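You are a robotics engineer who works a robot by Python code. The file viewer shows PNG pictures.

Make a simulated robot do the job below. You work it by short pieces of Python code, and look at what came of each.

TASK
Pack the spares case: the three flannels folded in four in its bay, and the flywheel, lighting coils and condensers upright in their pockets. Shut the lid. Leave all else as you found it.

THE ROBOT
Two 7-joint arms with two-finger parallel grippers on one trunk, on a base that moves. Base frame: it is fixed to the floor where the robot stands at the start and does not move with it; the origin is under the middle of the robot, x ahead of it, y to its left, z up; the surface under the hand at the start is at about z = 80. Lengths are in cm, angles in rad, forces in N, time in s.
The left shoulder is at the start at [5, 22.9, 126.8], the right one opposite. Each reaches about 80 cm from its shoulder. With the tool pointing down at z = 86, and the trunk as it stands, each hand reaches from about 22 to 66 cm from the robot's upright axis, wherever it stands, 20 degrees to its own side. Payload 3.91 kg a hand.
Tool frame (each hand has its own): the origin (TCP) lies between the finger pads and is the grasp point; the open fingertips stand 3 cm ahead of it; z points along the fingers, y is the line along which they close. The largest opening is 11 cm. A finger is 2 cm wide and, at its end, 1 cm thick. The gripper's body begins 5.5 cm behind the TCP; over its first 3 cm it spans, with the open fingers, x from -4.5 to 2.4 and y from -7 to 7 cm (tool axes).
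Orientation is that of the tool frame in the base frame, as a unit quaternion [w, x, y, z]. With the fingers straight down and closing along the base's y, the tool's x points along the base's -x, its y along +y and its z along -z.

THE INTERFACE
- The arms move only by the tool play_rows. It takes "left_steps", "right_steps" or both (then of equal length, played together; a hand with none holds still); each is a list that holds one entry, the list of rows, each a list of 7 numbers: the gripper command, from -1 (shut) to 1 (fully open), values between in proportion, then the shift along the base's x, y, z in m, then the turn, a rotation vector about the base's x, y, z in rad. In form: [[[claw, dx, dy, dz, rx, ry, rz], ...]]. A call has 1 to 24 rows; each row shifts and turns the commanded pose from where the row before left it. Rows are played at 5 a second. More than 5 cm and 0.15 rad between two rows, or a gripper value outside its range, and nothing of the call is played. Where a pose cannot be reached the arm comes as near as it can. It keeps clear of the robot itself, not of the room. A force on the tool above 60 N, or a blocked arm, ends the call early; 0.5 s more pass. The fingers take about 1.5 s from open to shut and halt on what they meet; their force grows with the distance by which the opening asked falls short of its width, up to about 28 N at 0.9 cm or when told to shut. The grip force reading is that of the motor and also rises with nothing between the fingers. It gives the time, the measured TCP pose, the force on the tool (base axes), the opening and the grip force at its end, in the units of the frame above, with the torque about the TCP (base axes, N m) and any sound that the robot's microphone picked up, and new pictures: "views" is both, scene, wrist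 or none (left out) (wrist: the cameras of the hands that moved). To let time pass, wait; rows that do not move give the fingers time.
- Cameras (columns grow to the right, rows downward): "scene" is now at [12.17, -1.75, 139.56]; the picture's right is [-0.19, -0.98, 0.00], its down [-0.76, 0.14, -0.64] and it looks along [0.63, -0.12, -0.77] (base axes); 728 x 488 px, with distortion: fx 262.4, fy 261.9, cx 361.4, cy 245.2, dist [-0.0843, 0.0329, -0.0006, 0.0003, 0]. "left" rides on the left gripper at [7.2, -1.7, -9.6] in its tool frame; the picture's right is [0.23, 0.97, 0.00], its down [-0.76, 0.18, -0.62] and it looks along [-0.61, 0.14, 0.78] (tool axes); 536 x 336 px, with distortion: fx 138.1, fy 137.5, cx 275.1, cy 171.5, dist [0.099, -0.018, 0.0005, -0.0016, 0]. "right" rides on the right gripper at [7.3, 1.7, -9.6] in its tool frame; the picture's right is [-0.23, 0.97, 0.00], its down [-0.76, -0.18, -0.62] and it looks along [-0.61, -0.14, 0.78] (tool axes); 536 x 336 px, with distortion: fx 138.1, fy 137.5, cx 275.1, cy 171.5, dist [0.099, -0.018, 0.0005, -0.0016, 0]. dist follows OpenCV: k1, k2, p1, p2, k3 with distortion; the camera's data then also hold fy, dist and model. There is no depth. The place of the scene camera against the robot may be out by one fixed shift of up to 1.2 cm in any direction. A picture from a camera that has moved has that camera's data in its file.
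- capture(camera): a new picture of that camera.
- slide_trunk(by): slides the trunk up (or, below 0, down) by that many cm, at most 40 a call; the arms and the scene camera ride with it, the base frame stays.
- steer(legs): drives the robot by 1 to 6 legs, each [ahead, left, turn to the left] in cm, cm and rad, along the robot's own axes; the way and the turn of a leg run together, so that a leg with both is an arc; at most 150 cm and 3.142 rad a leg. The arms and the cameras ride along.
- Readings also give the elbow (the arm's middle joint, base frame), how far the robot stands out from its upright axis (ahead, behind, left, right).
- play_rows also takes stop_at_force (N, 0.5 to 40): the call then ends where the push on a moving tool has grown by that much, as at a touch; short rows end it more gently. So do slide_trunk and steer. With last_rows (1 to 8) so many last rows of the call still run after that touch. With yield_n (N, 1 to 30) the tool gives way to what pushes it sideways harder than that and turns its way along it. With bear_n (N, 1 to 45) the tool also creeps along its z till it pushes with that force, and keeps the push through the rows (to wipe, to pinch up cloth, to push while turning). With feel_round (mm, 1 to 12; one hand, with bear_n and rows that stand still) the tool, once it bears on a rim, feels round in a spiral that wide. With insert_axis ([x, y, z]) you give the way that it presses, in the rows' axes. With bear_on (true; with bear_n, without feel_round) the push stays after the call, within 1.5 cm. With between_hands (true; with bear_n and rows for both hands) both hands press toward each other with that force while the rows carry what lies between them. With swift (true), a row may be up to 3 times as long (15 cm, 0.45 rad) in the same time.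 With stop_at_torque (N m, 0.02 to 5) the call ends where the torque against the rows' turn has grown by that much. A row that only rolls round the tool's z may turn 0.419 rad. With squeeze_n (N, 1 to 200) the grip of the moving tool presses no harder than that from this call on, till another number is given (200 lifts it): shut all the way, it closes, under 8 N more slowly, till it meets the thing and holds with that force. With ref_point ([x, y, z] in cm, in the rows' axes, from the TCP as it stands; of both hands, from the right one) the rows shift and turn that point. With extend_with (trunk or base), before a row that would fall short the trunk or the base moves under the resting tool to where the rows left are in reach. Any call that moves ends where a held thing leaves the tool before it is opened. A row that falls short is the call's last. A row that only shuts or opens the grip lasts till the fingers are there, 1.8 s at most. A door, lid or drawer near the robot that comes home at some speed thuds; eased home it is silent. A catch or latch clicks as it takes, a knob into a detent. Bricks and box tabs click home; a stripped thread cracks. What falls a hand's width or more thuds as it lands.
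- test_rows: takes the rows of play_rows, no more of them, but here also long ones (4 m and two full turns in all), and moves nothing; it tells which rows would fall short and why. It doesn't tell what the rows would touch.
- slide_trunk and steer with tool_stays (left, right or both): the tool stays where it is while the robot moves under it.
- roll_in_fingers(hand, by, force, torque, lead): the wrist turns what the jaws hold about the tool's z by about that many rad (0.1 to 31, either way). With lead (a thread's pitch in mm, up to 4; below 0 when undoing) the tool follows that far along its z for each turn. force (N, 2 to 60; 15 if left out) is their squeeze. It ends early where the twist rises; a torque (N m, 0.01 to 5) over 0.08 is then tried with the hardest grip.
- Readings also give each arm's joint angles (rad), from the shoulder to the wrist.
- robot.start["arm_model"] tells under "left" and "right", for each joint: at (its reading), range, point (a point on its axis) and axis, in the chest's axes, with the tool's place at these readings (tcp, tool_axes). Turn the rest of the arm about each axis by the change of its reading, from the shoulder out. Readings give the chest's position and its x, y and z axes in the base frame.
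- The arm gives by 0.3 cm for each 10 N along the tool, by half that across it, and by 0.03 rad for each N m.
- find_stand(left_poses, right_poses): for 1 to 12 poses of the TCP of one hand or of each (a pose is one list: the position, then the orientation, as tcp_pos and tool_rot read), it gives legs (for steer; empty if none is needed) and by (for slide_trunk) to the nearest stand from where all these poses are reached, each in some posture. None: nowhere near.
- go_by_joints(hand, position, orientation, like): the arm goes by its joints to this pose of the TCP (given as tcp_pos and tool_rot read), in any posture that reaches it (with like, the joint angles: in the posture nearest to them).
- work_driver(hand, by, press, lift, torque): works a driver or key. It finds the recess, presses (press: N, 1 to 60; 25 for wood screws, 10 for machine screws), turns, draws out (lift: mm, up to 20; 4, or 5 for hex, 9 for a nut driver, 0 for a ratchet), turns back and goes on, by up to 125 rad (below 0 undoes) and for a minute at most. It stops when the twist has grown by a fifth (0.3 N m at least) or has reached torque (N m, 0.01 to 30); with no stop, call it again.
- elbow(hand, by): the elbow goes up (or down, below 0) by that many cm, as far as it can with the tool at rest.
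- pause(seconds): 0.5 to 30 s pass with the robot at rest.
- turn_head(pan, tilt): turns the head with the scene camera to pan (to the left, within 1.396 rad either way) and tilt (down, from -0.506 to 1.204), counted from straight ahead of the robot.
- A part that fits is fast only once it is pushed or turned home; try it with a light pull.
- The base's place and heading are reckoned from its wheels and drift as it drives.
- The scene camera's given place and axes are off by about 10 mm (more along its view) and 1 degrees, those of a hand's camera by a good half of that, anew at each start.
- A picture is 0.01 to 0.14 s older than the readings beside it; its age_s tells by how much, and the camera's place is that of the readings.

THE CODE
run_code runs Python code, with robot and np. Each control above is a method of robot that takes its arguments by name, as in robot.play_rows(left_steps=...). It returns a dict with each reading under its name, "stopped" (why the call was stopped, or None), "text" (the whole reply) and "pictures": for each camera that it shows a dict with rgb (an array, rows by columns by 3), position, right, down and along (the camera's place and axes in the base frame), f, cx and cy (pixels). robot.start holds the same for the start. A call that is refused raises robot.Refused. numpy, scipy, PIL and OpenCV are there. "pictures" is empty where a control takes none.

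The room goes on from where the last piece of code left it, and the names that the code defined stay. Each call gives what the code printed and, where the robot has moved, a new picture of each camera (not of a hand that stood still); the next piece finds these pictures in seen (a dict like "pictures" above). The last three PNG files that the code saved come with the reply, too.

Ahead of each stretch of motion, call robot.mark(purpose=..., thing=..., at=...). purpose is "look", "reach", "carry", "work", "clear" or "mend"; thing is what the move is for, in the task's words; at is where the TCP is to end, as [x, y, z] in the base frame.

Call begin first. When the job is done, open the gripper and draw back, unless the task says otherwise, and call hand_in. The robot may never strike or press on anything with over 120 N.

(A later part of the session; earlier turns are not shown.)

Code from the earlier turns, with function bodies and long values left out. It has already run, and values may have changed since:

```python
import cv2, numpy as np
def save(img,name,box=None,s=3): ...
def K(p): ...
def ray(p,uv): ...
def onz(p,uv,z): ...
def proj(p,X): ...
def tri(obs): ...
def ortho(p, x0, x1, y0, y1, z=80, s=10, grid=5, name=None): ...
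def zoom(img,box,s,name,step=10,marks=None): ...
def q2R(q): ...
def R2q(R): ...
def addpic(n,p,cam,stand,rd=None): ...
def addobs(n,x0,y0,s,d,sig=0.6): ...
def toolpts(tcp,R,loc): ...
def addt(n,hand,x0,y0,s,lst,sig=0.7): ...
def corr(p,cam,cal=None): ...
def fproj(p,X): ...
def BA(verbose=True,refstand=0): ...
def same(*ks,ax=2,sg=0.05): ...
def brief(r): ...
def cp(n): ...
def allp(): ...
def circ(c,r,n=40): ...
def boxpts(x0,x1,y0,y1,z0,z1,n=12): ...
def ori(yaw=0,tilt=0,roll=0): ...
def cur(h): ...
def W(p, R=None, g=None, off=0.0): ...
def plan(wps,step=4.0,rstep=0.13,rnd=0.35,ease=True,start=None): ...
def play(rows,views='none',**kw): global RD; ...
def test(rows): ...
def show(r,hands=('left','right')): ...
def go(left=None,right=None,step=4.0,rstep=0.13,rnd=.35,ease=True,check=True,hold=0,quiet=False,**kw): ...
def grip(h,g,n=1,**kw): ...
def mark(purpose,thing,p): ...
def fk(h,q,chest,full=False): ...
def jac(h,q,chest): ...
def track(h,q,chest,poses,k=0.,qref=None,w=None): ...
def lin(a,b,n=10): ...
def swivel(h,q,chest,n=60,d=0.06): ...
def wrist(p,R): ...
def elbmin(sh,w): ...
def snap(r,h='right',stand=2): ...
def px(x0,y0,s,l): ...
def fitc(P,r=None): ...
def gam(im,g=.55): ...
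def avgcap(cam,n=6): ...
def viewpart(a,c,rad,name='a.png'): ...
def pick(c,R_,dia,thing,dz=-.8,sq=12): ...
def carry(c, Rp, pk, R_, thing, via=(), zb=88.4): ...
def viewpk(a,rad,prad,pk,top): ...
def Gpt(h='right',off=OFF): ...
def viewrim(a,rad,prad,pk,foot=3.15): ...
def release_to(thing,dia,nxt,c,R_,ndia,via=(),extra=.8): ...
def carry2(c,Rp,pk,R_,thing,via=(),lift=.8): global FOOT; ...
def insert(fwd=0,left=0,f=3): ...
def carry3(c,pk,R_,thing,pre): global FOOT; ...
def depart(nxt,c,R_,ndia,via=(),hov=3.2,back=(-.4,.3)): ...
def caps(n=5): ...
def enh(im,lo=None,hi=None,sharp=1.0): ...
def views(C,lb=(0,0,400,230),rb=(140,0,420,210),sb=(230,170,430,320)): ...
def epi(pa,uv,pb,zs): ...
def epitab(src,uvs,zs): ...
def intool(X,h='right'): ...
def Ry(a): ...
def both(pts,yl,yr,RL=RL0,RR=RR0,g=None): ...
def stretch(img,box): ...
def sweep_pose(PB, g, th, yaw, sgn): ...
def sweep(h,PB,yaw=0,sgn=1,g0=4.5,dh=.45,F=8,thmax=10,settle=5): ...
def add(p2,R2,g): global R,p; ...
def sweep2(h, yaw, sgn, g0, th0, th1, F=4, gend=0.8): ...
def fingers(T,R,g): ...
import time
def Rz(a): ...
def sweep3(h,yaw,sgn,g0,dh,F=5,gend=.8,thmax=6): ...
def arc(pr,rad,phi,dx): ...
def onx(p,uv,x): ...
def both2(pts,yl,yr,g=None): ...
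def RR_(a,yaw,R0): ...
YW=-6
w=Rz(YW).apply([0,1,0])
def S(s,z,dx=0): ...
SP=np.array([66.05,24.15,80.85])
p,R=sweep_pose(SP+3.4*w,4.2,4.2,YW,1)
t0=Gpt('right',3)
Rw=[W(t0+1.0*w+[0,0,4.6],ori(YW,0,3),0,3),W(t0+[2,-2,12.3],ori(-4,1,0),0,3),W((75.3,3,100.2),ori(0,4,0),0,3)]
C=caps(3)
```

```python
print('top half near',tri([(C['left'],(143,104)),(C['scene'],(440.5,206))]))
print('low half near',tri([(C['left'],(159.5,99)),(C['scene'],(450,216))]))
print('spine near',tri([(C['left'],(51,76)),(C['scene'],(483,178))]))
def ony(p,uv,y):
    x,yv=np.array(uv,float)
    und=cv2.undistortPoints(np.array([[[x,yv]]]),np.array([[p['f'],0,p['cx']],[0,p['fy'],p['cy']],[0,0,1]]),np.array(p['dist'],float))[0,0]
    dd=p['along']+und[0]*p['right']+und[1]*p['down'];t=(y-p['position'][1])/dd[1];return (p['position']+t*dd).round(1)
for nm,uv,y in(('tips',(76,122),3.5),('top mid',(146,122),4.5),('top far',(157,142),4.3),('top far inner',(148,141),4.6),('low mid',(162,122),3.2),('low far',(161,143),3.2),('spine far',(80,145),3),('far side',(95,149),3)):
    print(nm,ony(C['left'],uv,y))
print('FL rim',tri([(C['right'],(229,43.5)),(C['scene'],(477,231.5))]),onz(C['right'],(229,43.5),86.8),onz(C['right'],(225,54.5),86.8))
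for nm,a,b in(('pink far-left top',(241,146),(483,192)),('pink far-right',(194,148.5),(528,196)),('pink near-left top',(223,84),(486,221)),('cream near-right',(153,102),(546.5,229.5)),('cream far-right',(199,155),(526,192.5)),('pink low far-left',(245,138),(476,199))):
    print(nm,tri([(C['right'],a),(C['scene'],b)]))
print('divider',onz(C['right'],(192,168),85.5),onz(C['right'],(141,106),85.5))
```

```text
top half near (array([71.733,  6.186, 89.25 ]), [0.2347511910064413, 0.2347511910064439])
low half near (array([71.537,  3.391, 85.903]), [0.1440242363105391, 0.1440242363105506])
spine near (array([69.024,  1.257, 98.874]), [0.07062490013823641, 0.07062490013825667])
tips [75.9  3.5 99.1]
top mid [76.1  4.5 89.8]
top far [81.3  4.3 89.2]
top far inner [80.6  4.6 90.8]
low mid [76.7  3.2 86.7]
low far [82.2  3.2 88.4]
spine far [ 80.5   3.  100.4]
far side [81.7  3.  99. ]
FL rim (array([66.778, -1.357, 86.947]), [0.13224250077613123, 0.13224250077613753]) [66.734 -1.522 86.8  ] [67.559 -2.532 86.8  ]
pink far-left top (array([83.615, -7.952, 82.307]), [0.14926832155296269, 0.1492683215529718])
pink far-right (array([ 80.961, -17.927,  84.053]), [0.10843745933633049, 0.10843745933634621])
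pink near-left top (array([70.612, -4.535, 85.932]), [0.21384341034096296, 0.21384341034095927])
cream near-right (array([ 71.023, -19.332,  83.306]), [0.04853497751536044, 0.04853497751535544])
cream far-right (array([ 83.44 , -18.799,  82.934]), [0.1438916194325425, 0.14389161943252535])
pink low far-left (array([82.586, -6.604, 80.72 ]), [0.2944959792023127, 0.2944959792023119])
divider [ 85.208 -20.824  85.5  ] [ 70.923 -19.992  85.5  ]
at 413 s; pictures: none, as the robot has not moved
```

```python
X0=76.7
Rw=[W((76.2,0.3,102.2),ori(-.5,-1,0),0,3),W((X0,-5.7,101.4),ori(-1,-4,0),0,3)]
Rw2=[W((X0,-6.5,96.5),ori(-1,-4,2),0,3),W((X0,-8.3,92.7),ori(-1,-3,9),0,3),W((X0,-15.7,85.1),ori(-1,0,26),0,3)]
mark('carry','green flannel',Rw2[-1][0])
r=go(right=Rw+Rw2,step=1.6)
time.sleep(.7)
C=caps(3)
zoom(enh(C['right']['rgb'],sharp=.5),(160,20,440,220),5,'b.png',20)
zoom(enh(C['scene']['rgb'],sharp=.5),(450,150,600,260),8,'c.png',10)
zoom(enh(C['left']['rgb'],sharp=.5),(90,40,200,170),8,'a.png',10);
```

```text
t 417.5 stopped None
  right [76.73, -16.95, 87.83] [0.002, 0.008, 0.974, 0.225] F [-0.2, -1.0, -0.9] gap 0.36 g 28.4 elb [47.19, -25.69, 111.51] q [ 1.33  0.88 -1.54  0.96  2.   -1.33 -0.01]
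   right joints allow a turn about the tool's z of: [3.142, -2.967] | stands out: [60.0, 30.0, 54.0, 52.0] | chest position: [21.63, 19.87, 116.58] | stops so far: 1
at 418 s; pictures: scene, right, b.png, c.png, a.png
```

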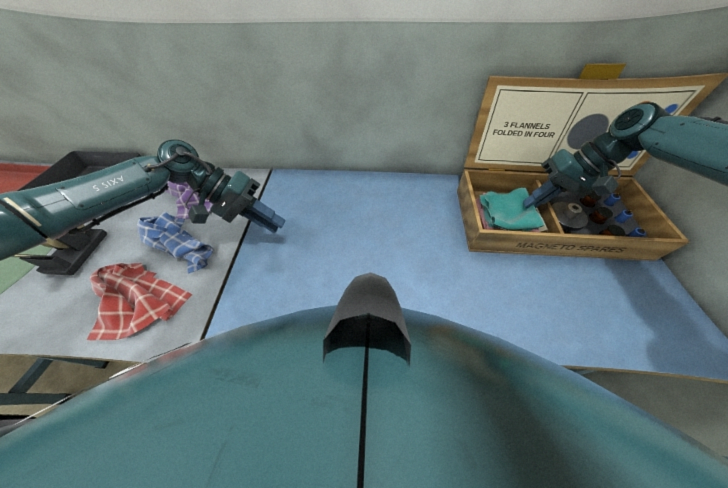

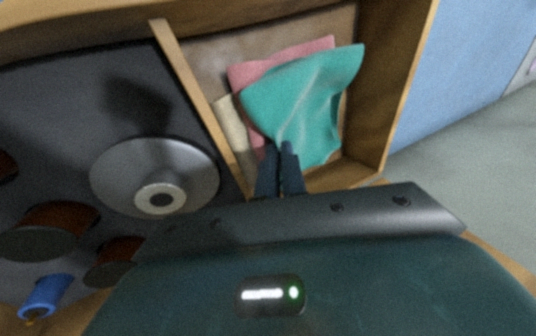

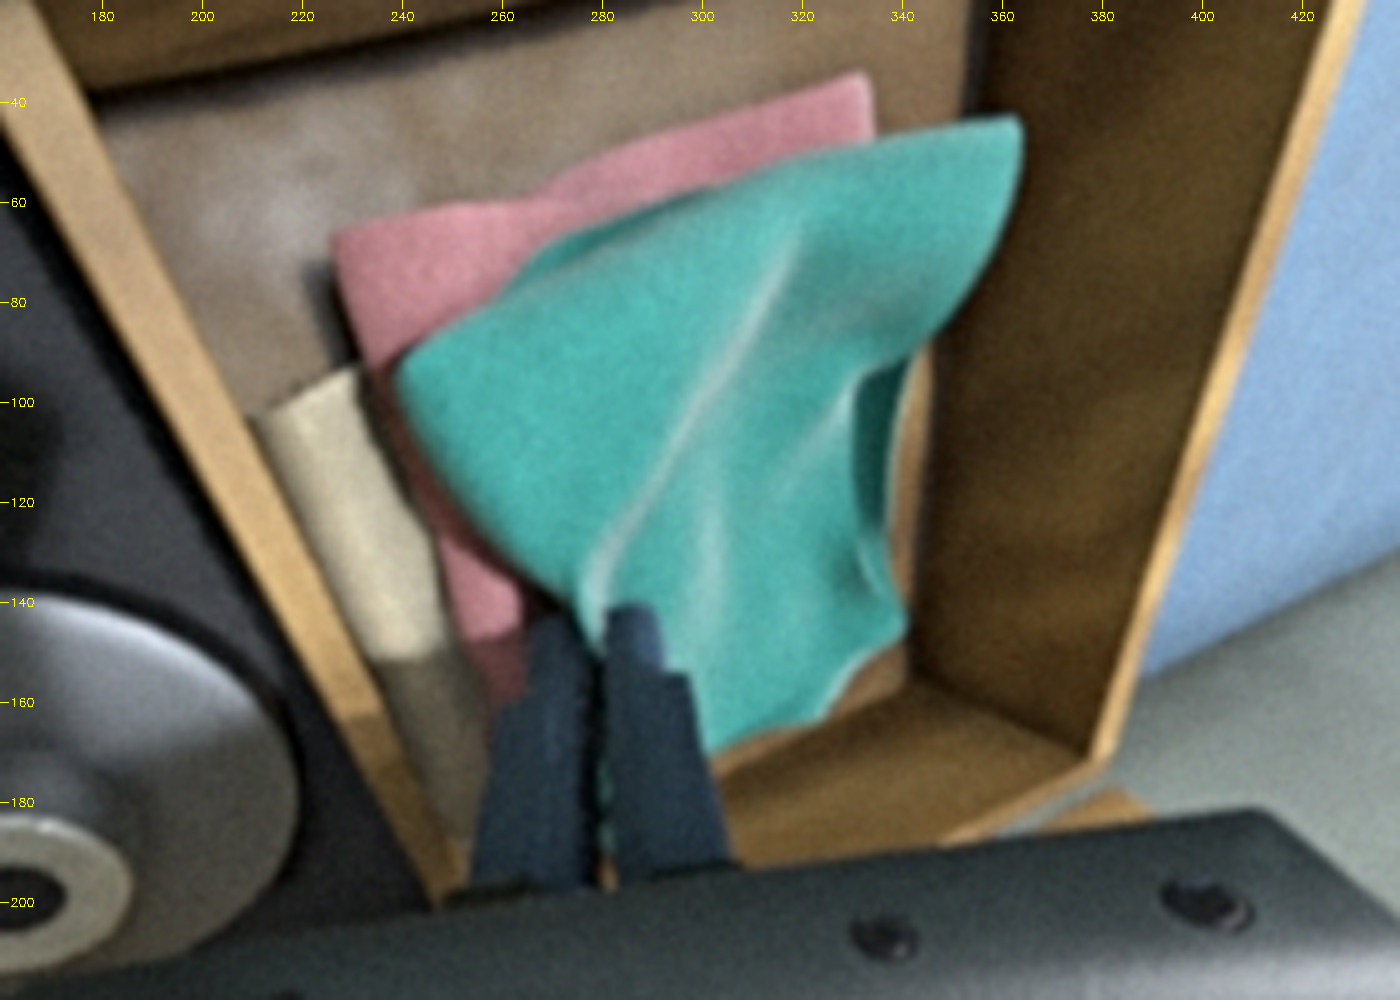

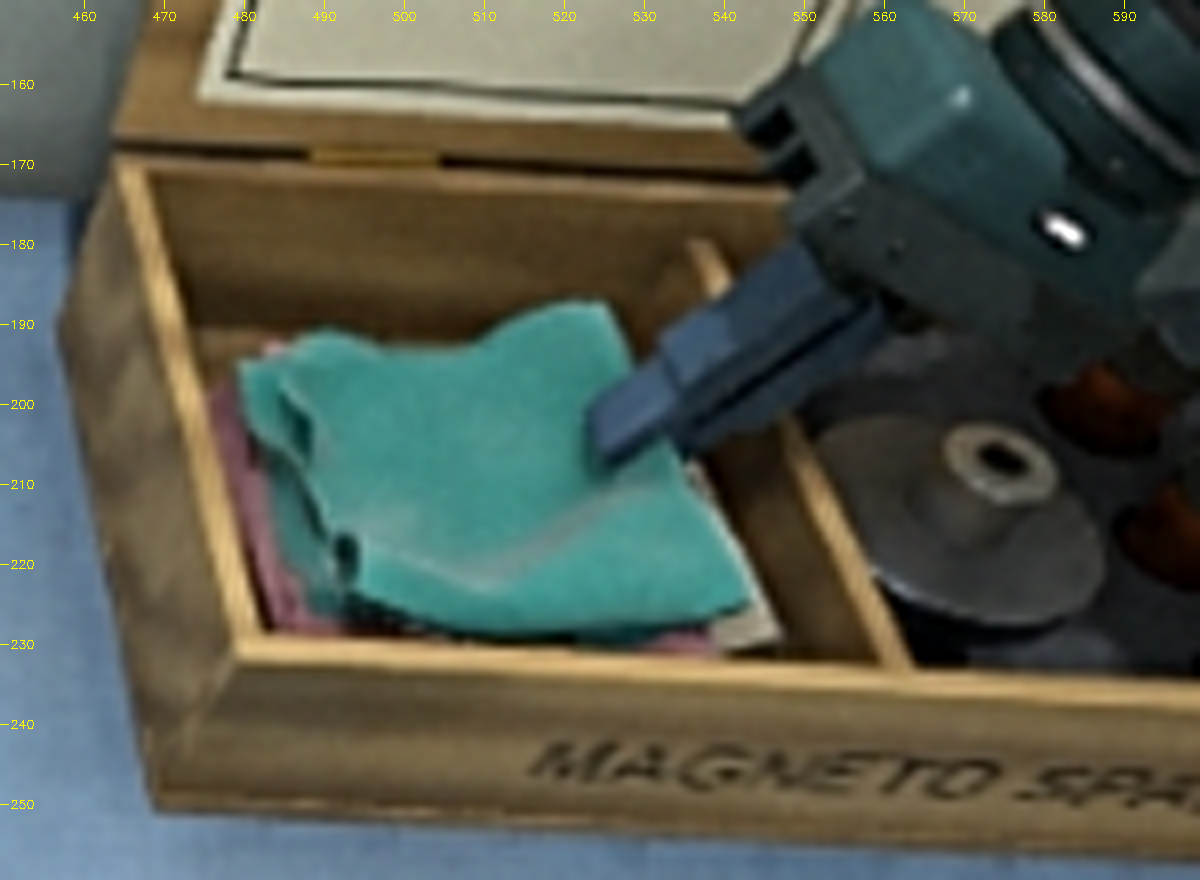

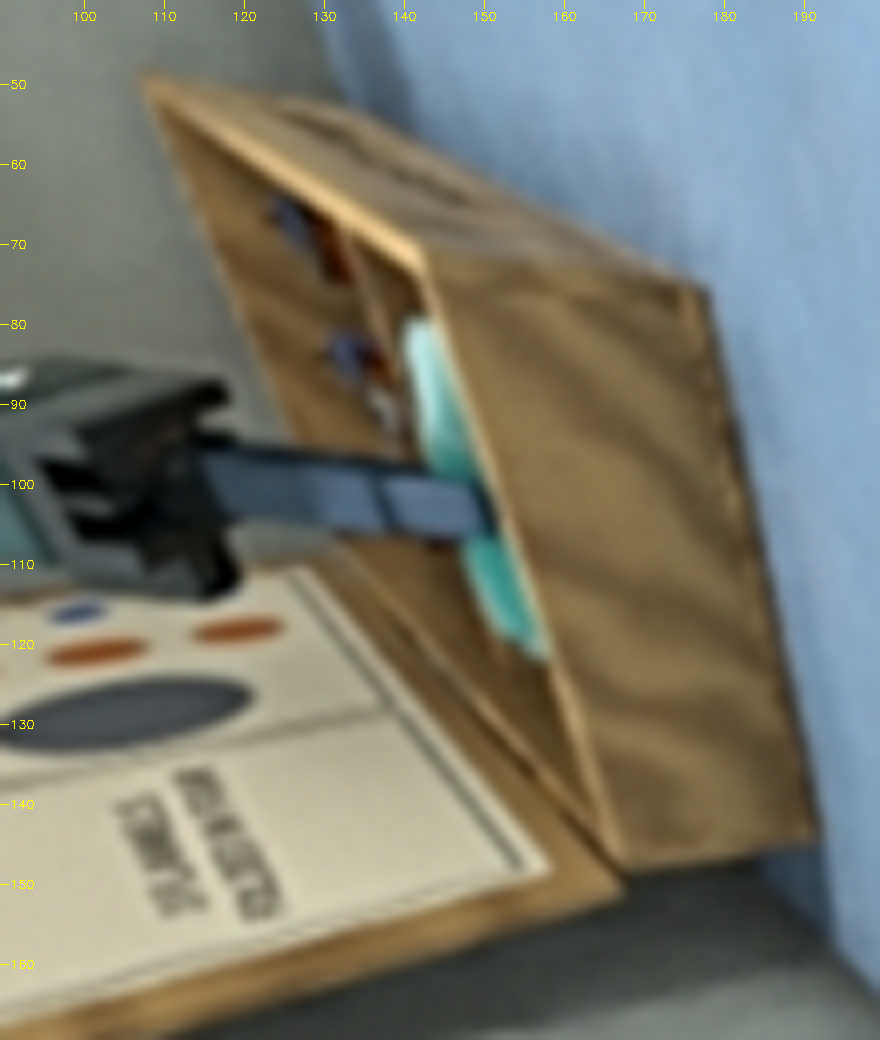

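```python
print('near-left',tri([(C['right'],(363,43)),(C['scene'],(494,221))]))
print('far-left',tri([(C['right'],(340,144)),(C['scene'],(480,195))]))
print('near-right',tri([(C['right'],(239,93)),(C['scene'],(543,224))]))
pr,Rr=cur('right');dz=Rr.apply([0,0,1])
mark('clear','green flannel',pr-3*dz+[0,-1,5])
r=grip('right',1.9,2)
r=go(right=[W(pr-3*dz,Rr,1.9),W(pr-3*dz+[0,-1,5],ori(-1,0,18),1.9)],step=1.5)
time.sleep(1)
C=caps(3)
zoom(enh(C['right']['rgb'],sharp=.5),(160,10,440,210),5,'b.png',20)
zoom(enh(C['scene']['rgb'],sharp=.5),(450,150,600,260),8,'c.png',10)
zoom(enh(C['left']['rgb'],sharp=.5),(90,40,200,170),8,'a.png',10);
```

```text
near-left (array([70.924, -6.327, 85.343]), [0.0932607749875809, 0.0932607749875807])
far-left (array([81.067, -6.026, 83.428]), [0.00653602263069289, 0.0065360226306679725])
near-right (array([ 71.035, -17.486,  84.924]), [0.0034015277404348, 0.0034015277404412987])
t 418.4 stopped None
  right [76.72, -16.95, 87.83] [0.003, 0.007, 0.974, 0.225] F [-0.3, -0.9, -0.8] gap 1.86 g 0.0 elb [47.19, -25.69, 111.51] q [ 1.33  0.88 -1.54  0.96  2.   -1.33 -0.01]
   right joints allow a turn about the tool's z of: [3.142, -2.967] | stands out: [60.0, 30.0, 54.0, 52.0] | chest position: [21.62, 19.87, 116.58] | stops so far: 1
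t 420.2 stopped None
  right [76.68, -19.22, 95.53] [0.001, 0.008, 0.988, 0.155] F [-0.3, -1.0, -1.0] gap 1.86 g 0.1 elb [46.59, -26.68, 115.71] q [ 1.52  0.93 -1.59  1.06  1.88 -1.46  0.11]
   right joints allow a turn about the tool's z of: [2.967, -3.142] | stands out: [60.0, 30.0, 54.0, 52.0] | chest position: [21.6, 19.86, 116.8] | stops so far: 1
at 420 s; pictures: scene, right, b.png, c.png, a.png
```

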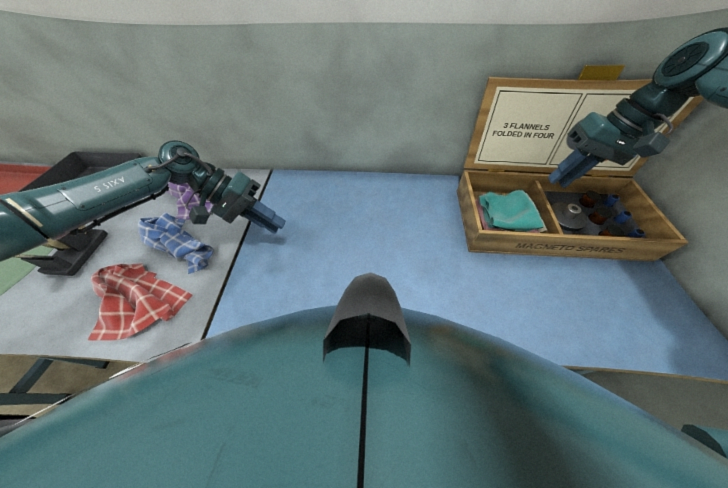

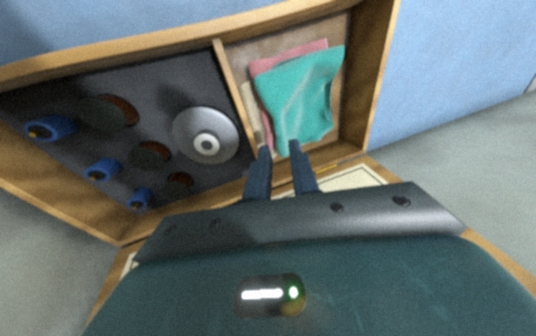

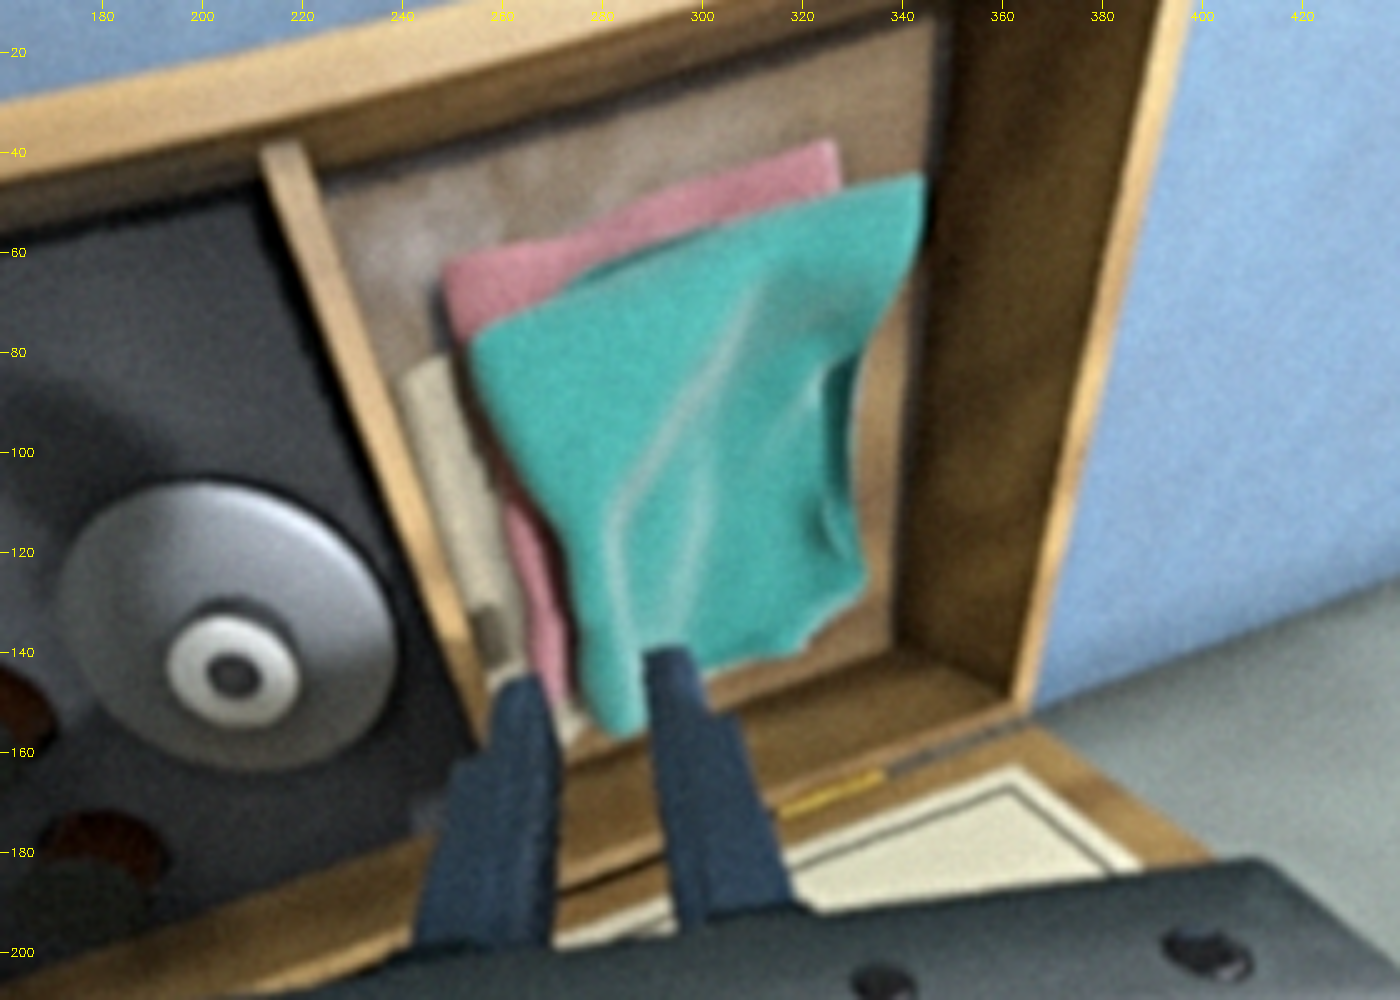

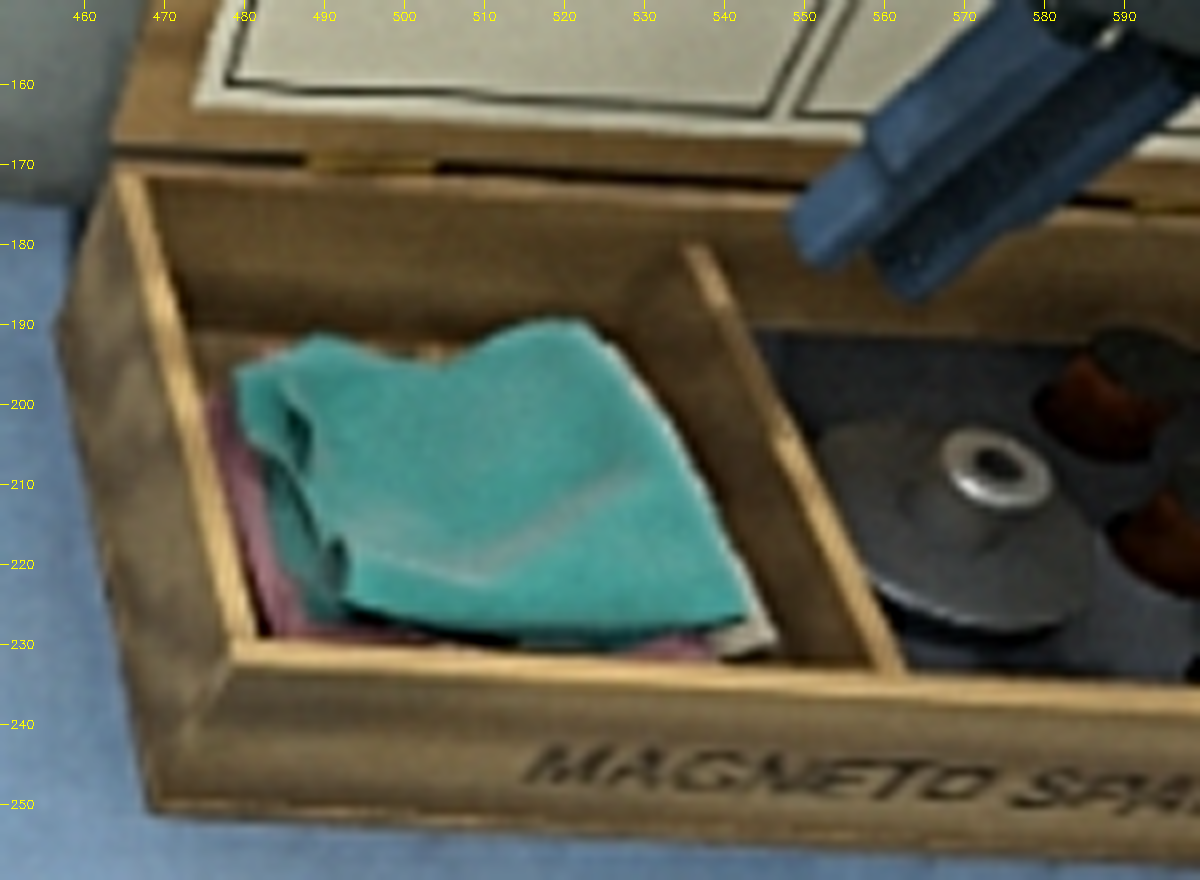

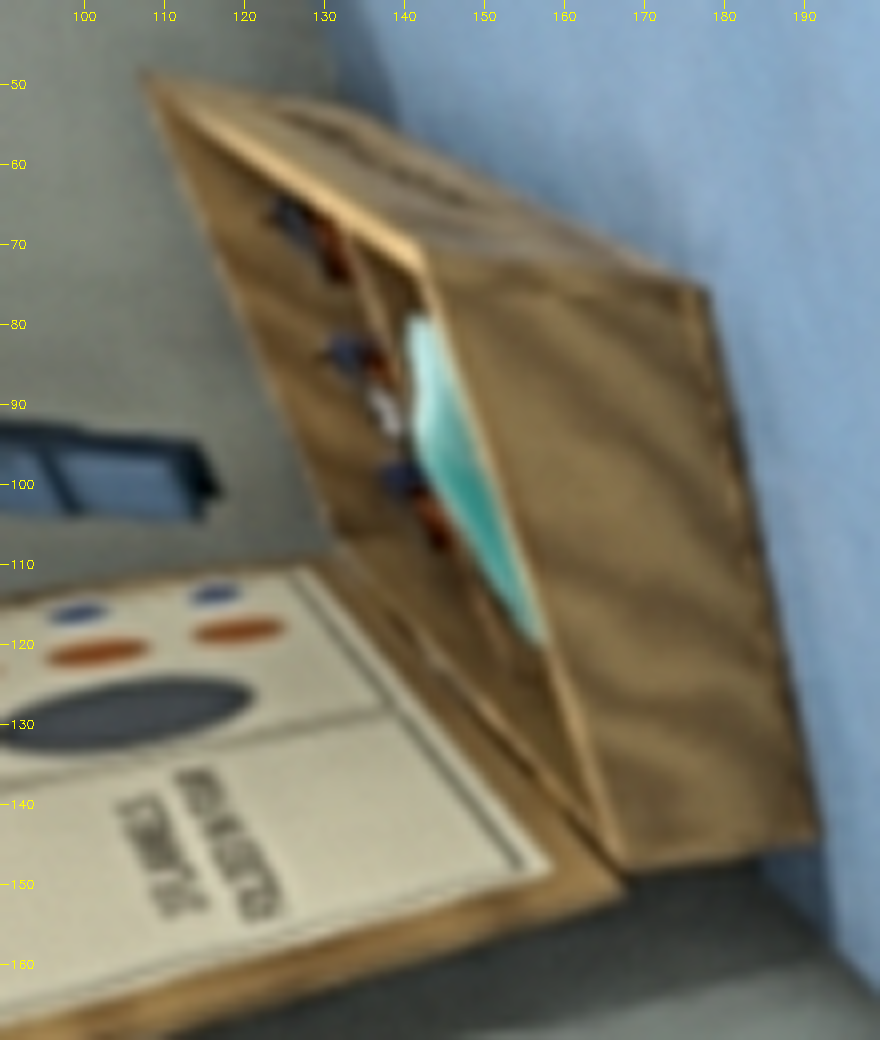

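```python
C=caps(8)
print('near-left',tri([(C['right'],(344,45)),(C['scene'],(493,222))]))
print('far-left',tri([(C['right'],(332,127)),(C['scene'],(479,196))]))
print('near-right',tri([(C['right'],(254,77)),(C['scene'],(542.5,225.5))]))
print('far-right',tri([(C['right'],(284,156)),(C['scene'],(521,189.5))]))
for uv in((141,80),(141.3,90),(142,96),(146,103),(150,109),(156,120)):
    print(uv,[ony(C['left'],uv,y).tolist() for y in(-14,-16)])
print('rim check',[ony(C['left'],uv,-1.8).tolist() for uv in((142.5,72),(166,147))])
zoom(gam(enh(C['right']['rgb'],sharp=.5),.9),(230,25,360,170),8,'b.png',10)
zoom(gam(enh(C['scene']['rgb'],sharp=.5),.8),(470,180,555,240),16,'c.png',10)
zoom(enh(C['scene']['rgb'],sharp=.5),(450,40,728,270),5,'a.png',20);
```

```text
near-left (array([70.916, -6.205, 85.283]), [0.05979434509181631, 0.05979434509183928])
far-left (array([81.471, -6.029, 83.066]), [0.10600666832959812, 0.10600666832960182])
near-right (array([ 70.859, -17.515,  84.805]), [0.024916387478699332, 0.02491638747870729])
far-right (array([ 82.591, -16.261,  84.67 ]), [0.07270310425823434, 0.07270310425823458])
(141, 80) [[70.4, -14.0, 84.9], [70.7, -16.0, 84.6]]
(141.3, 90) [[73.0, -14.0, 85.7], [73.4, -16.0, 85.4]]
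(142, 96) [[74.6, -14.0, 86.0], [75.0, -16.0, 85.7]]
(146, 103) [[76.5, -14.0, 85.7], [77.0, -16.0, 85.4]]
(150, 109) [[78.2, -14.0, 85.3], [78.8, -16.0, 85.0]]
(156, 120) [[81.7, -14.0, 84.8], [82.3, -16.0, 84.4]]
rim check [[67.1, -1.8, 86.2], [85.9, -1.8, 86.8]]
at 420 s; pictures: b.png, c.png, a.png
```

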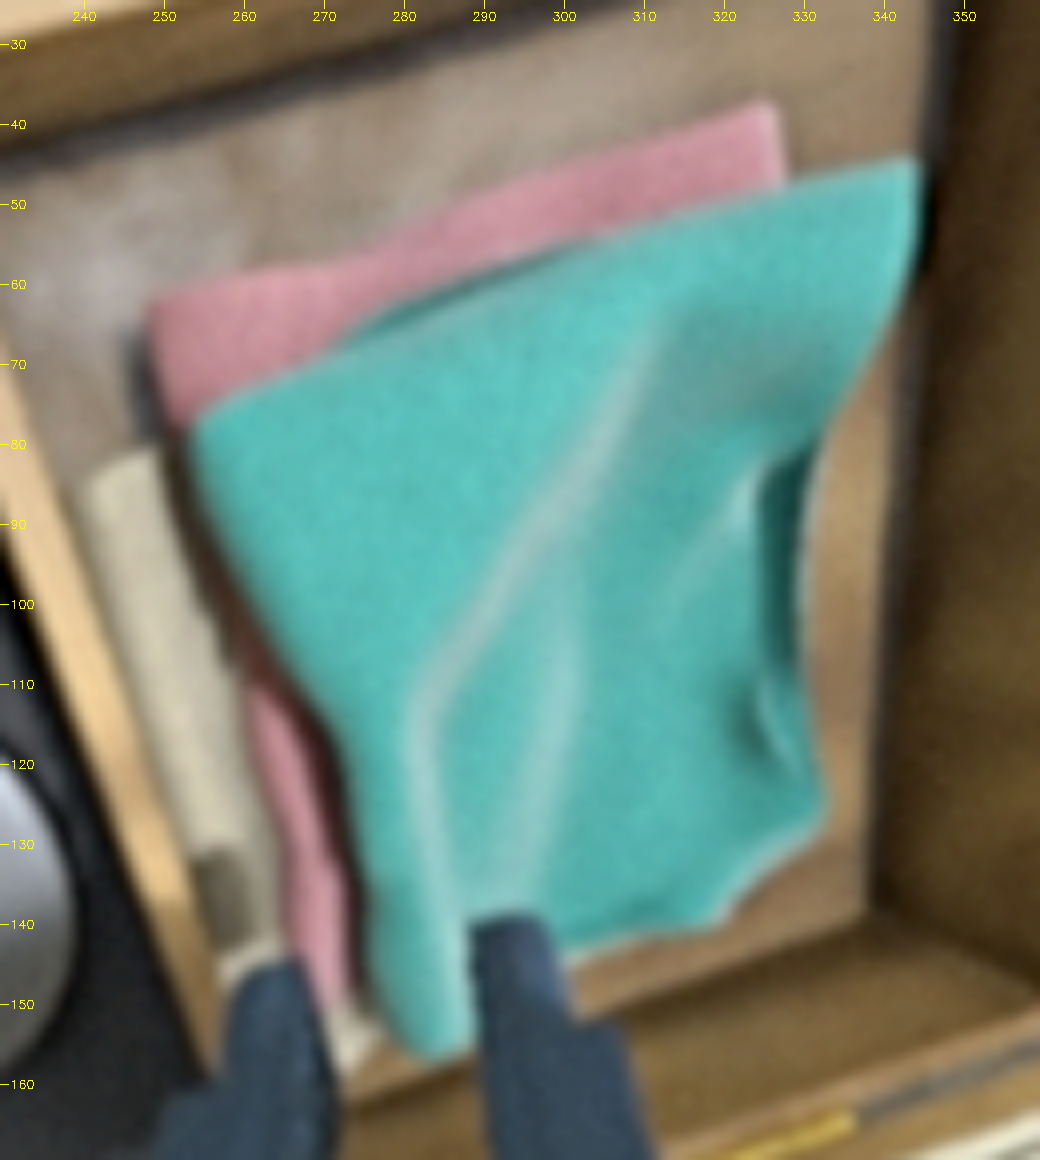

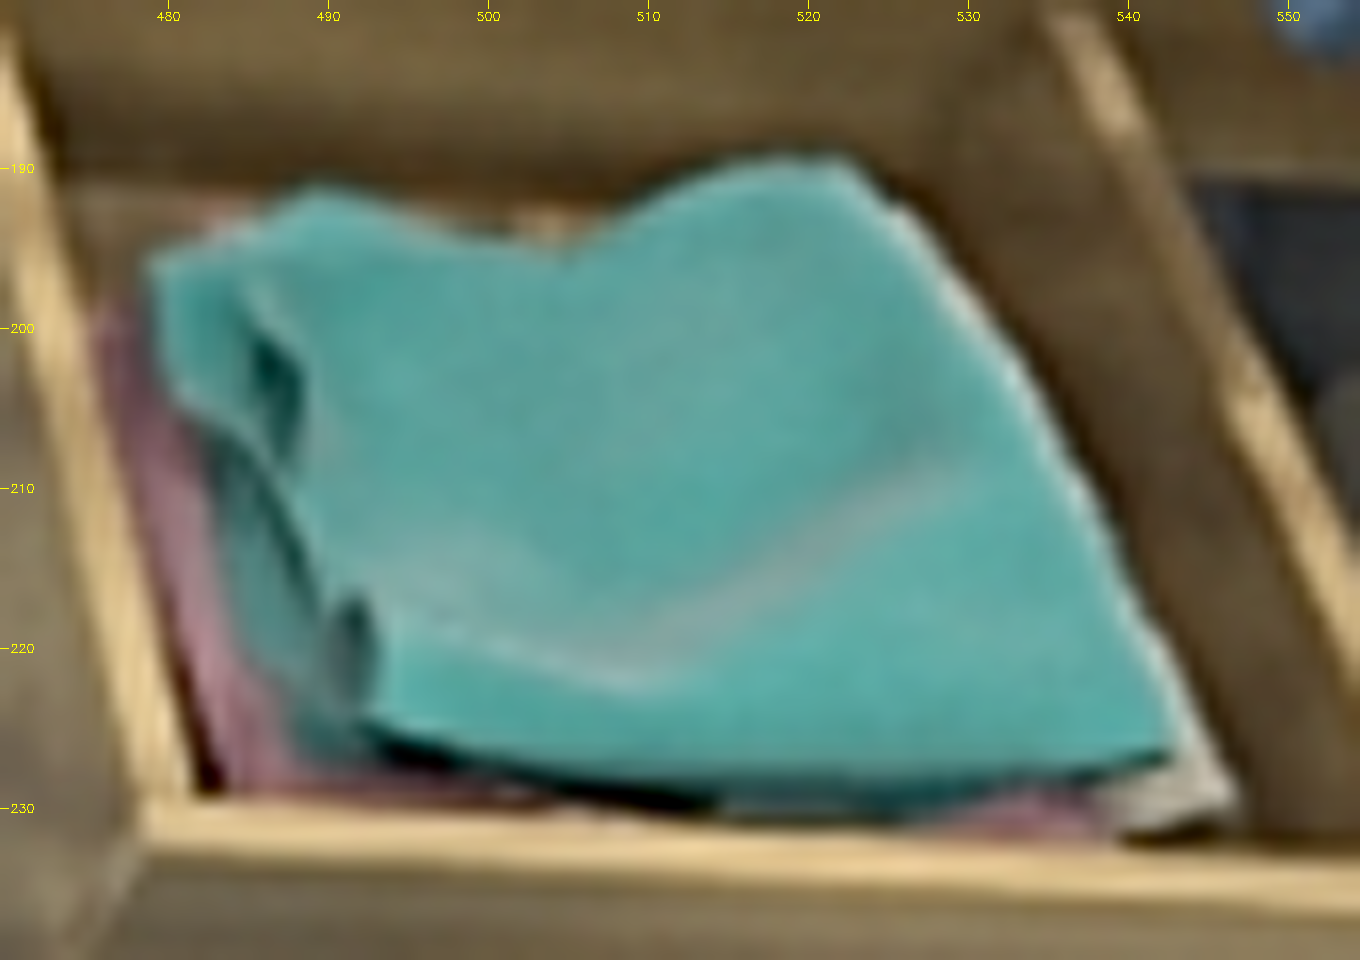

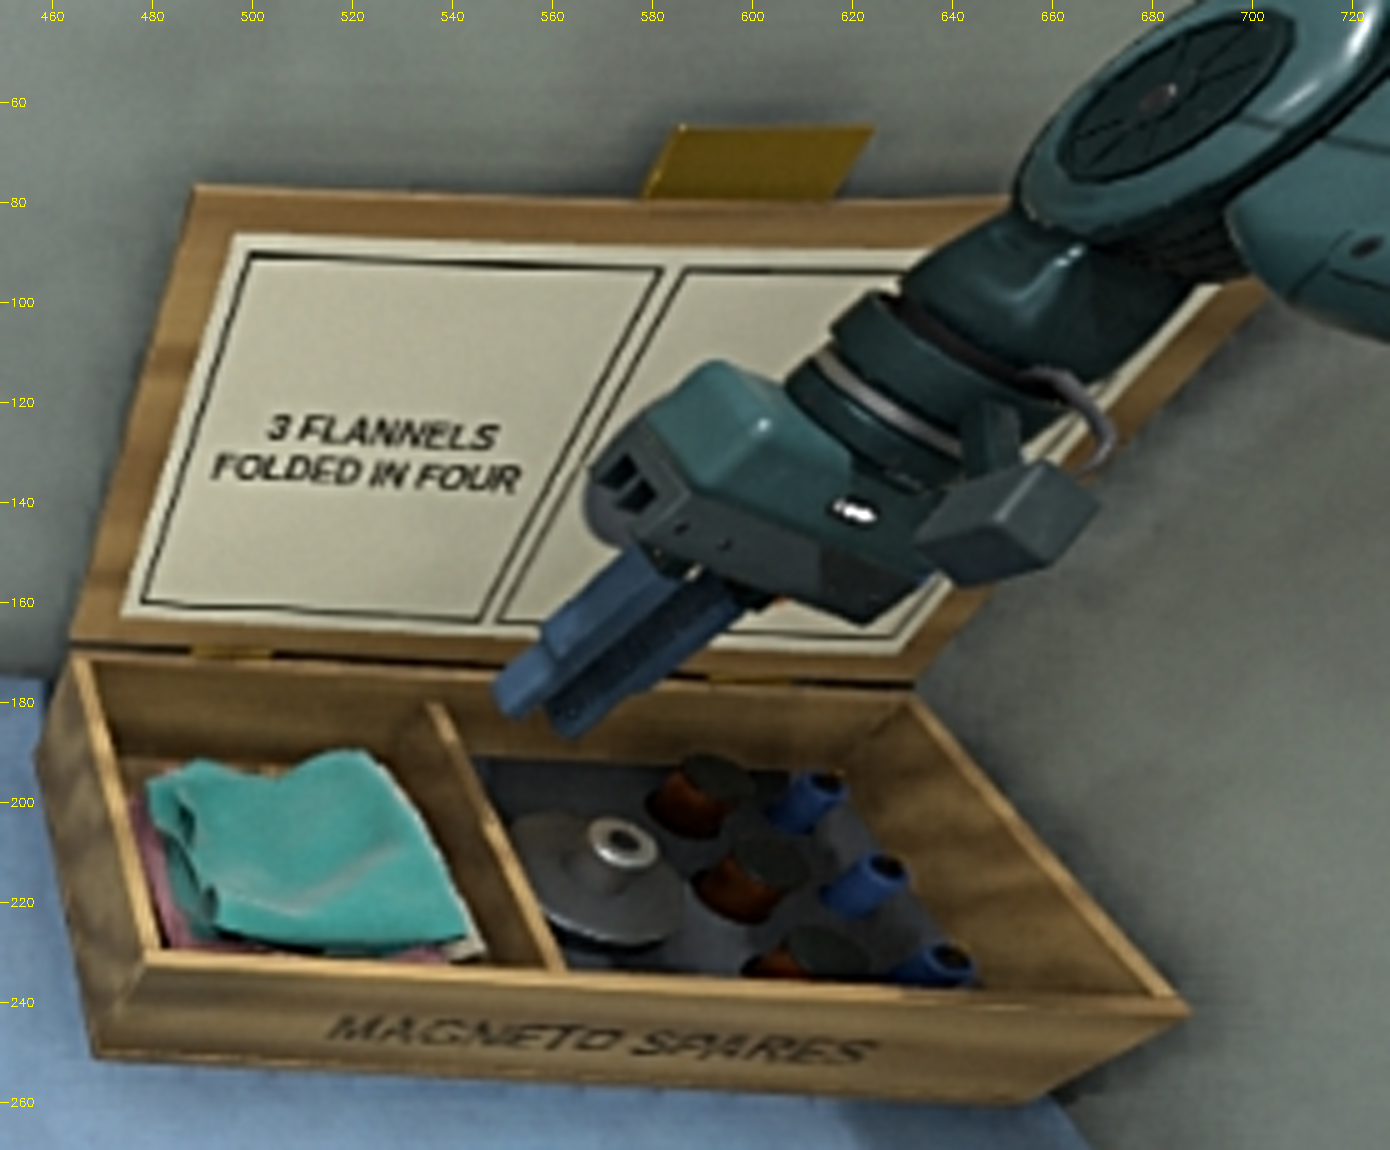

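```python
zoom(gam(enh(C['left']['rgb'],sharp=.5),.8),(30,105,190,200),9,'a.png',10)
zoom(gam(enh(C['scene']['rgb'],sharp=.5),.8),(560,45,650,100),14,'c.png',10)
zoom(gam(enh(C['right']['rgb'],sharp=.5),.8),(330,0,536,200),6,'b.png',20);
```

```text
at 420 s; pictures: a.png, c.png, b.png
```

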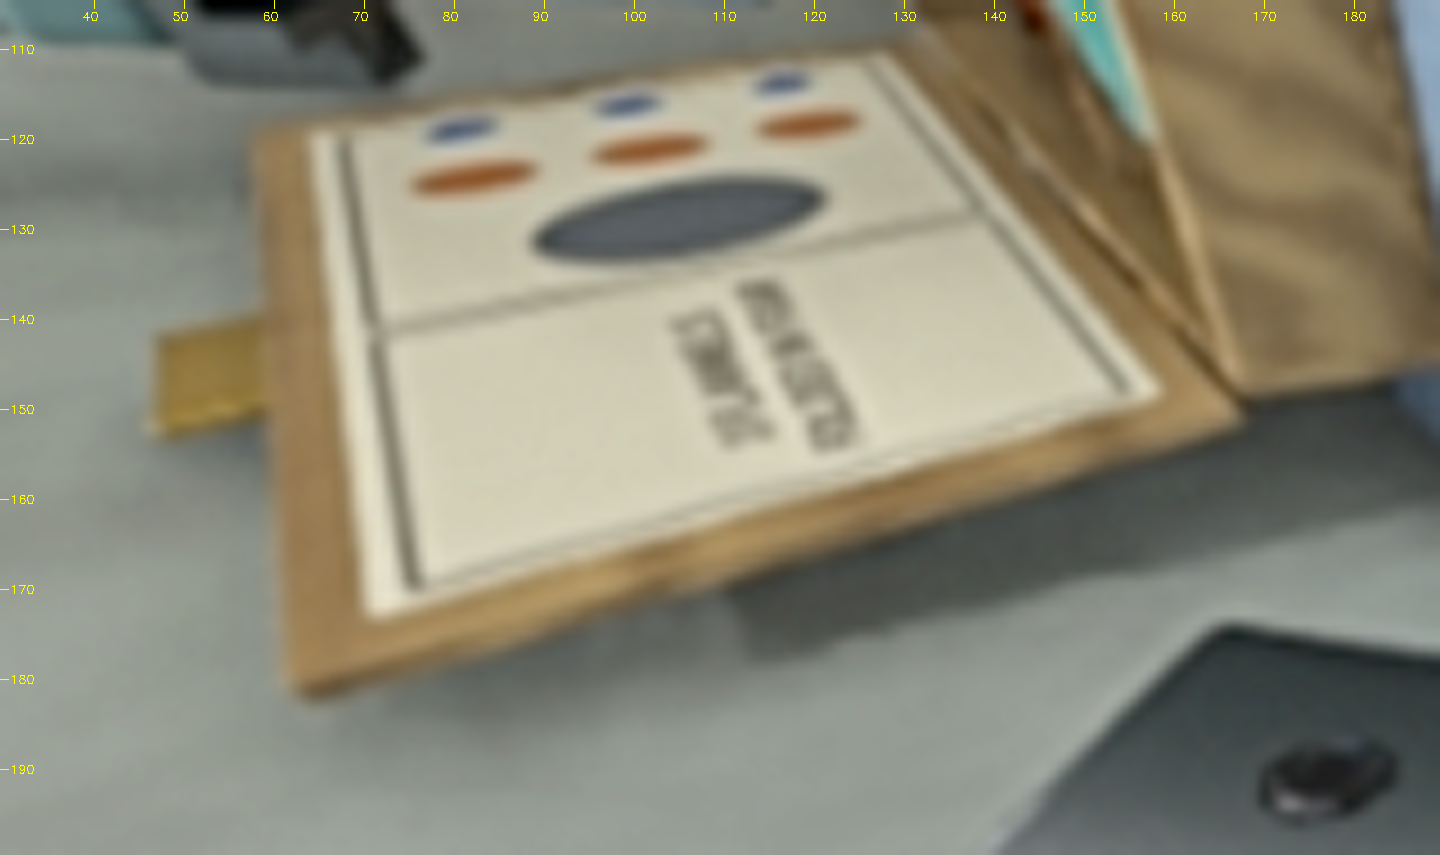

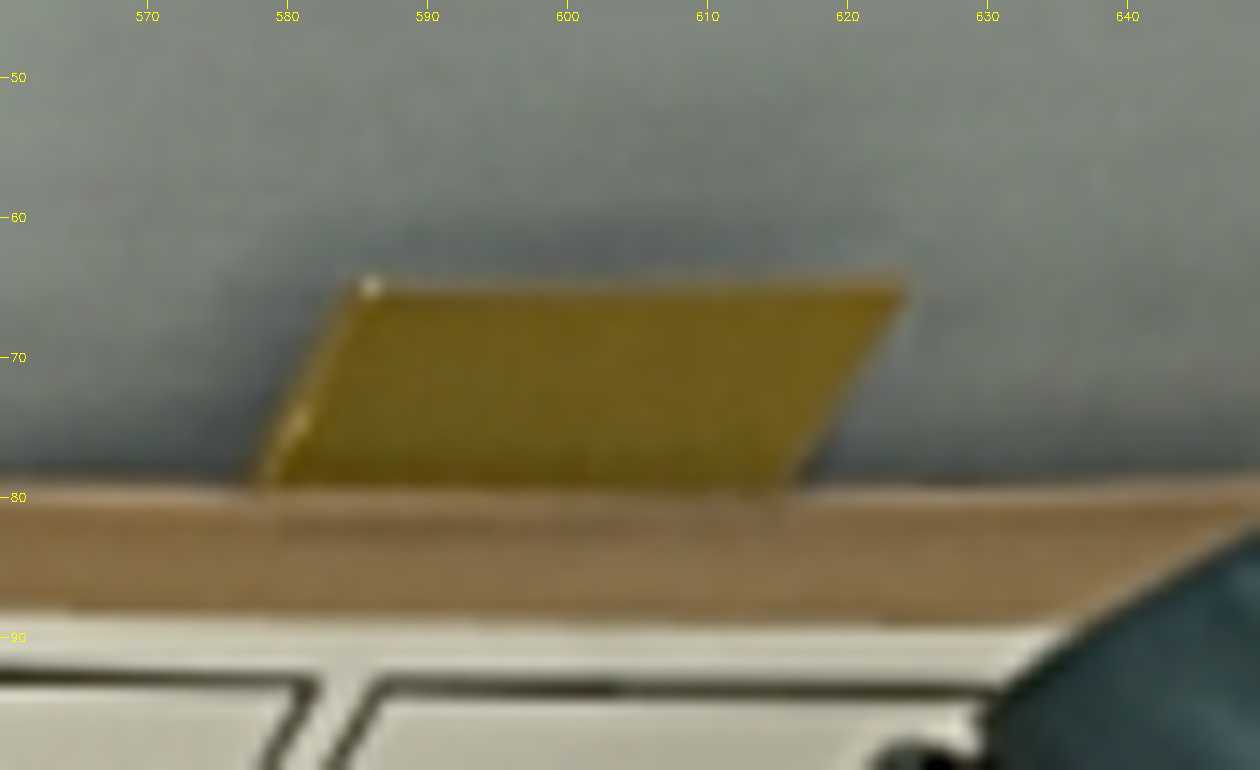

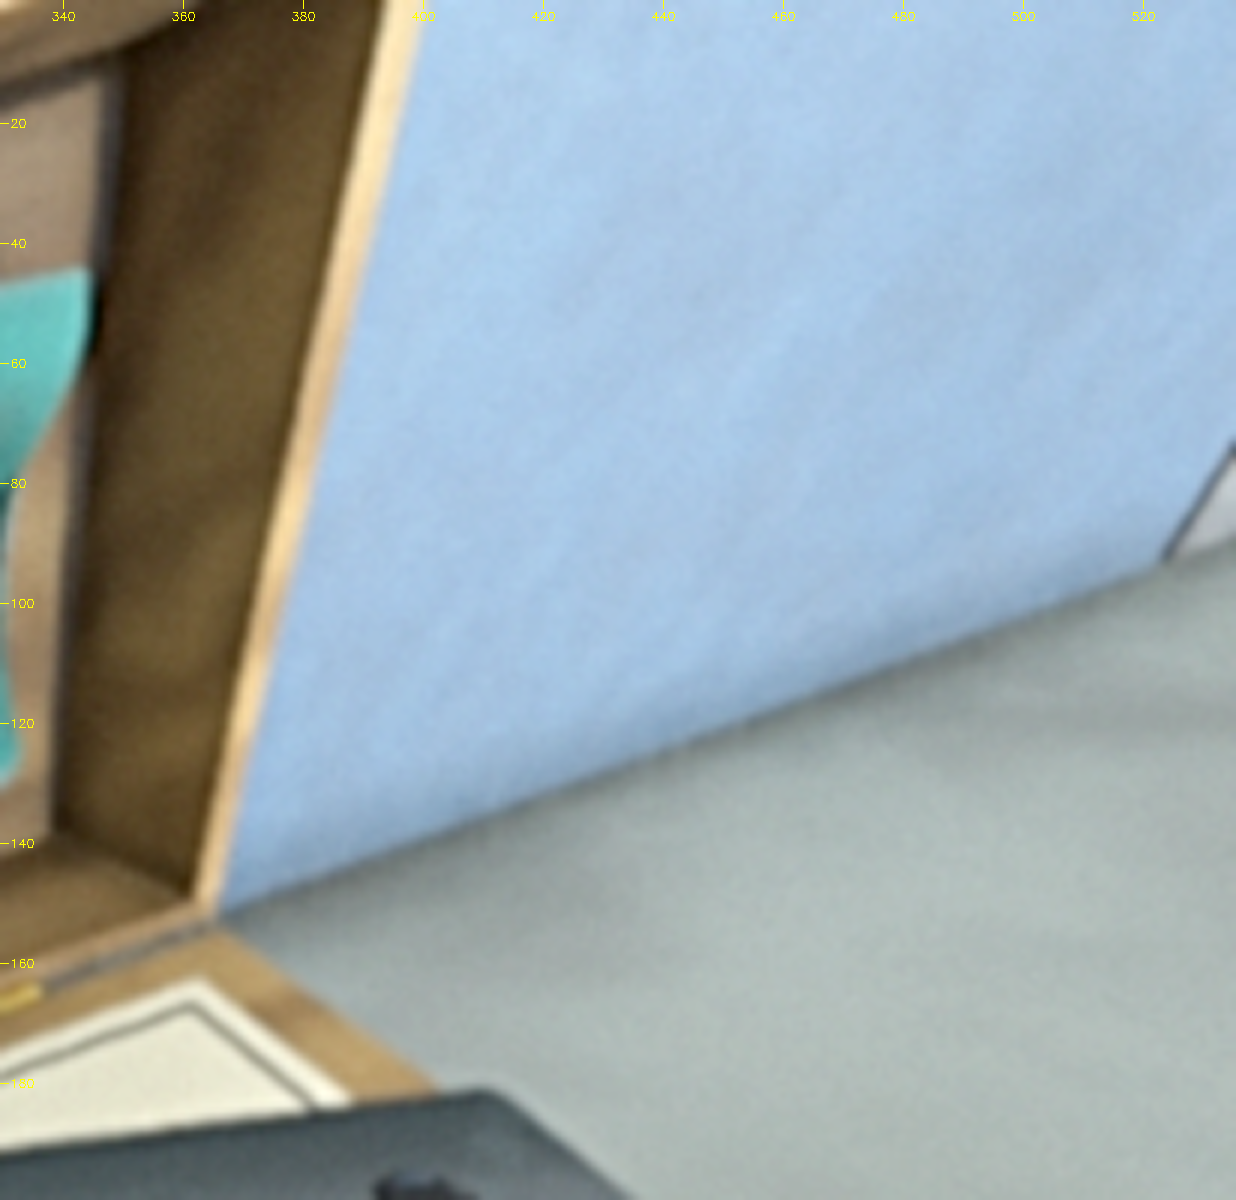

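```python
P={}
for nm,a,b in(('tab TL',(46.5,152.3),(586,65)),('tab TR',(47,141.7),(624.3,65)),('tab BL',(59,149.5),(579,79.5)),('tab BR',(58.5,139.8),(616,79.5)),('lid TL',(61.5,180),(489,78)),('hinge L',(166.5,148.8),(464,168.5)),('rim FL',(142.5,72.5),(477.5,231.5)),('rim FR',(107,48.5),(687,241.5)),('rim RR',(131,107.5),(632.5,178))):
    X=tri([(C['left'],a),(C['scene'],b)]);P[nm]=X[0];print(nm,X[0].round(2),np.round(X[1][0],2))
print('hinge L (right cam)',tri([(C['right'],(365.5,153)),(C['scene'],(464,168.5))]))
print('wall foot right cam',[onz(C['right'],uv,80.25).round(1).tolist() for uv in((368,151),(420,132),(470,113.5),(523,93))])
print('wall foot scene',[onz(C['scene'],uv,79.8).round(1).tolist() for uv in((455,175),(400,173),(300,170))])
print('wall foot left',[onz(C['left'],uv,79.8).round(1).tolist() for uv in((186,149),(200,165),(214,181))])
```

```text
tab TL [ 91.12 -20.14 108.84] 0.18
tab TR [ 90.85 -26.92 108.75] 0.23
tab BL [ 90.69 -20.13 106.62] 0.07
tab BR [ 90.59 -27.08 106.61] 0.08
lid TL [ 90.43  -2.34 106.46] 0.25
hinge L [86.85 -2.19 86.82] 0.15
rim FL [67.22 -1.63 86.33] 0.07
rim FR [ 66.21 -44.25  86.17] 0.25
rim RR [ 85.82 -44.4   86.5 ] 0.13
hinge L (right cam) (array([86.758, -2.063, 87.142]), [0.06032499858107728, 0.06032499858106566])
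wall foot right cam [[93.2, 5.8, 80.2], [93.5, 19.8, 80.2], [93.8, 33.4, 80.2], [94.0, 49.2, 80.2]]
wall foot scene [[93.0, -2.8, 79.8], [93.2, 12.9, 79.8], [93.8, 42.1, 79.8]]
wall foot left [[91.4, -8.9, 79.8], [92.8, 2.2, 79.8], [93.9, 12.0, 79.8]]
at 420 s; pictures: none, as the robot has not moved
```

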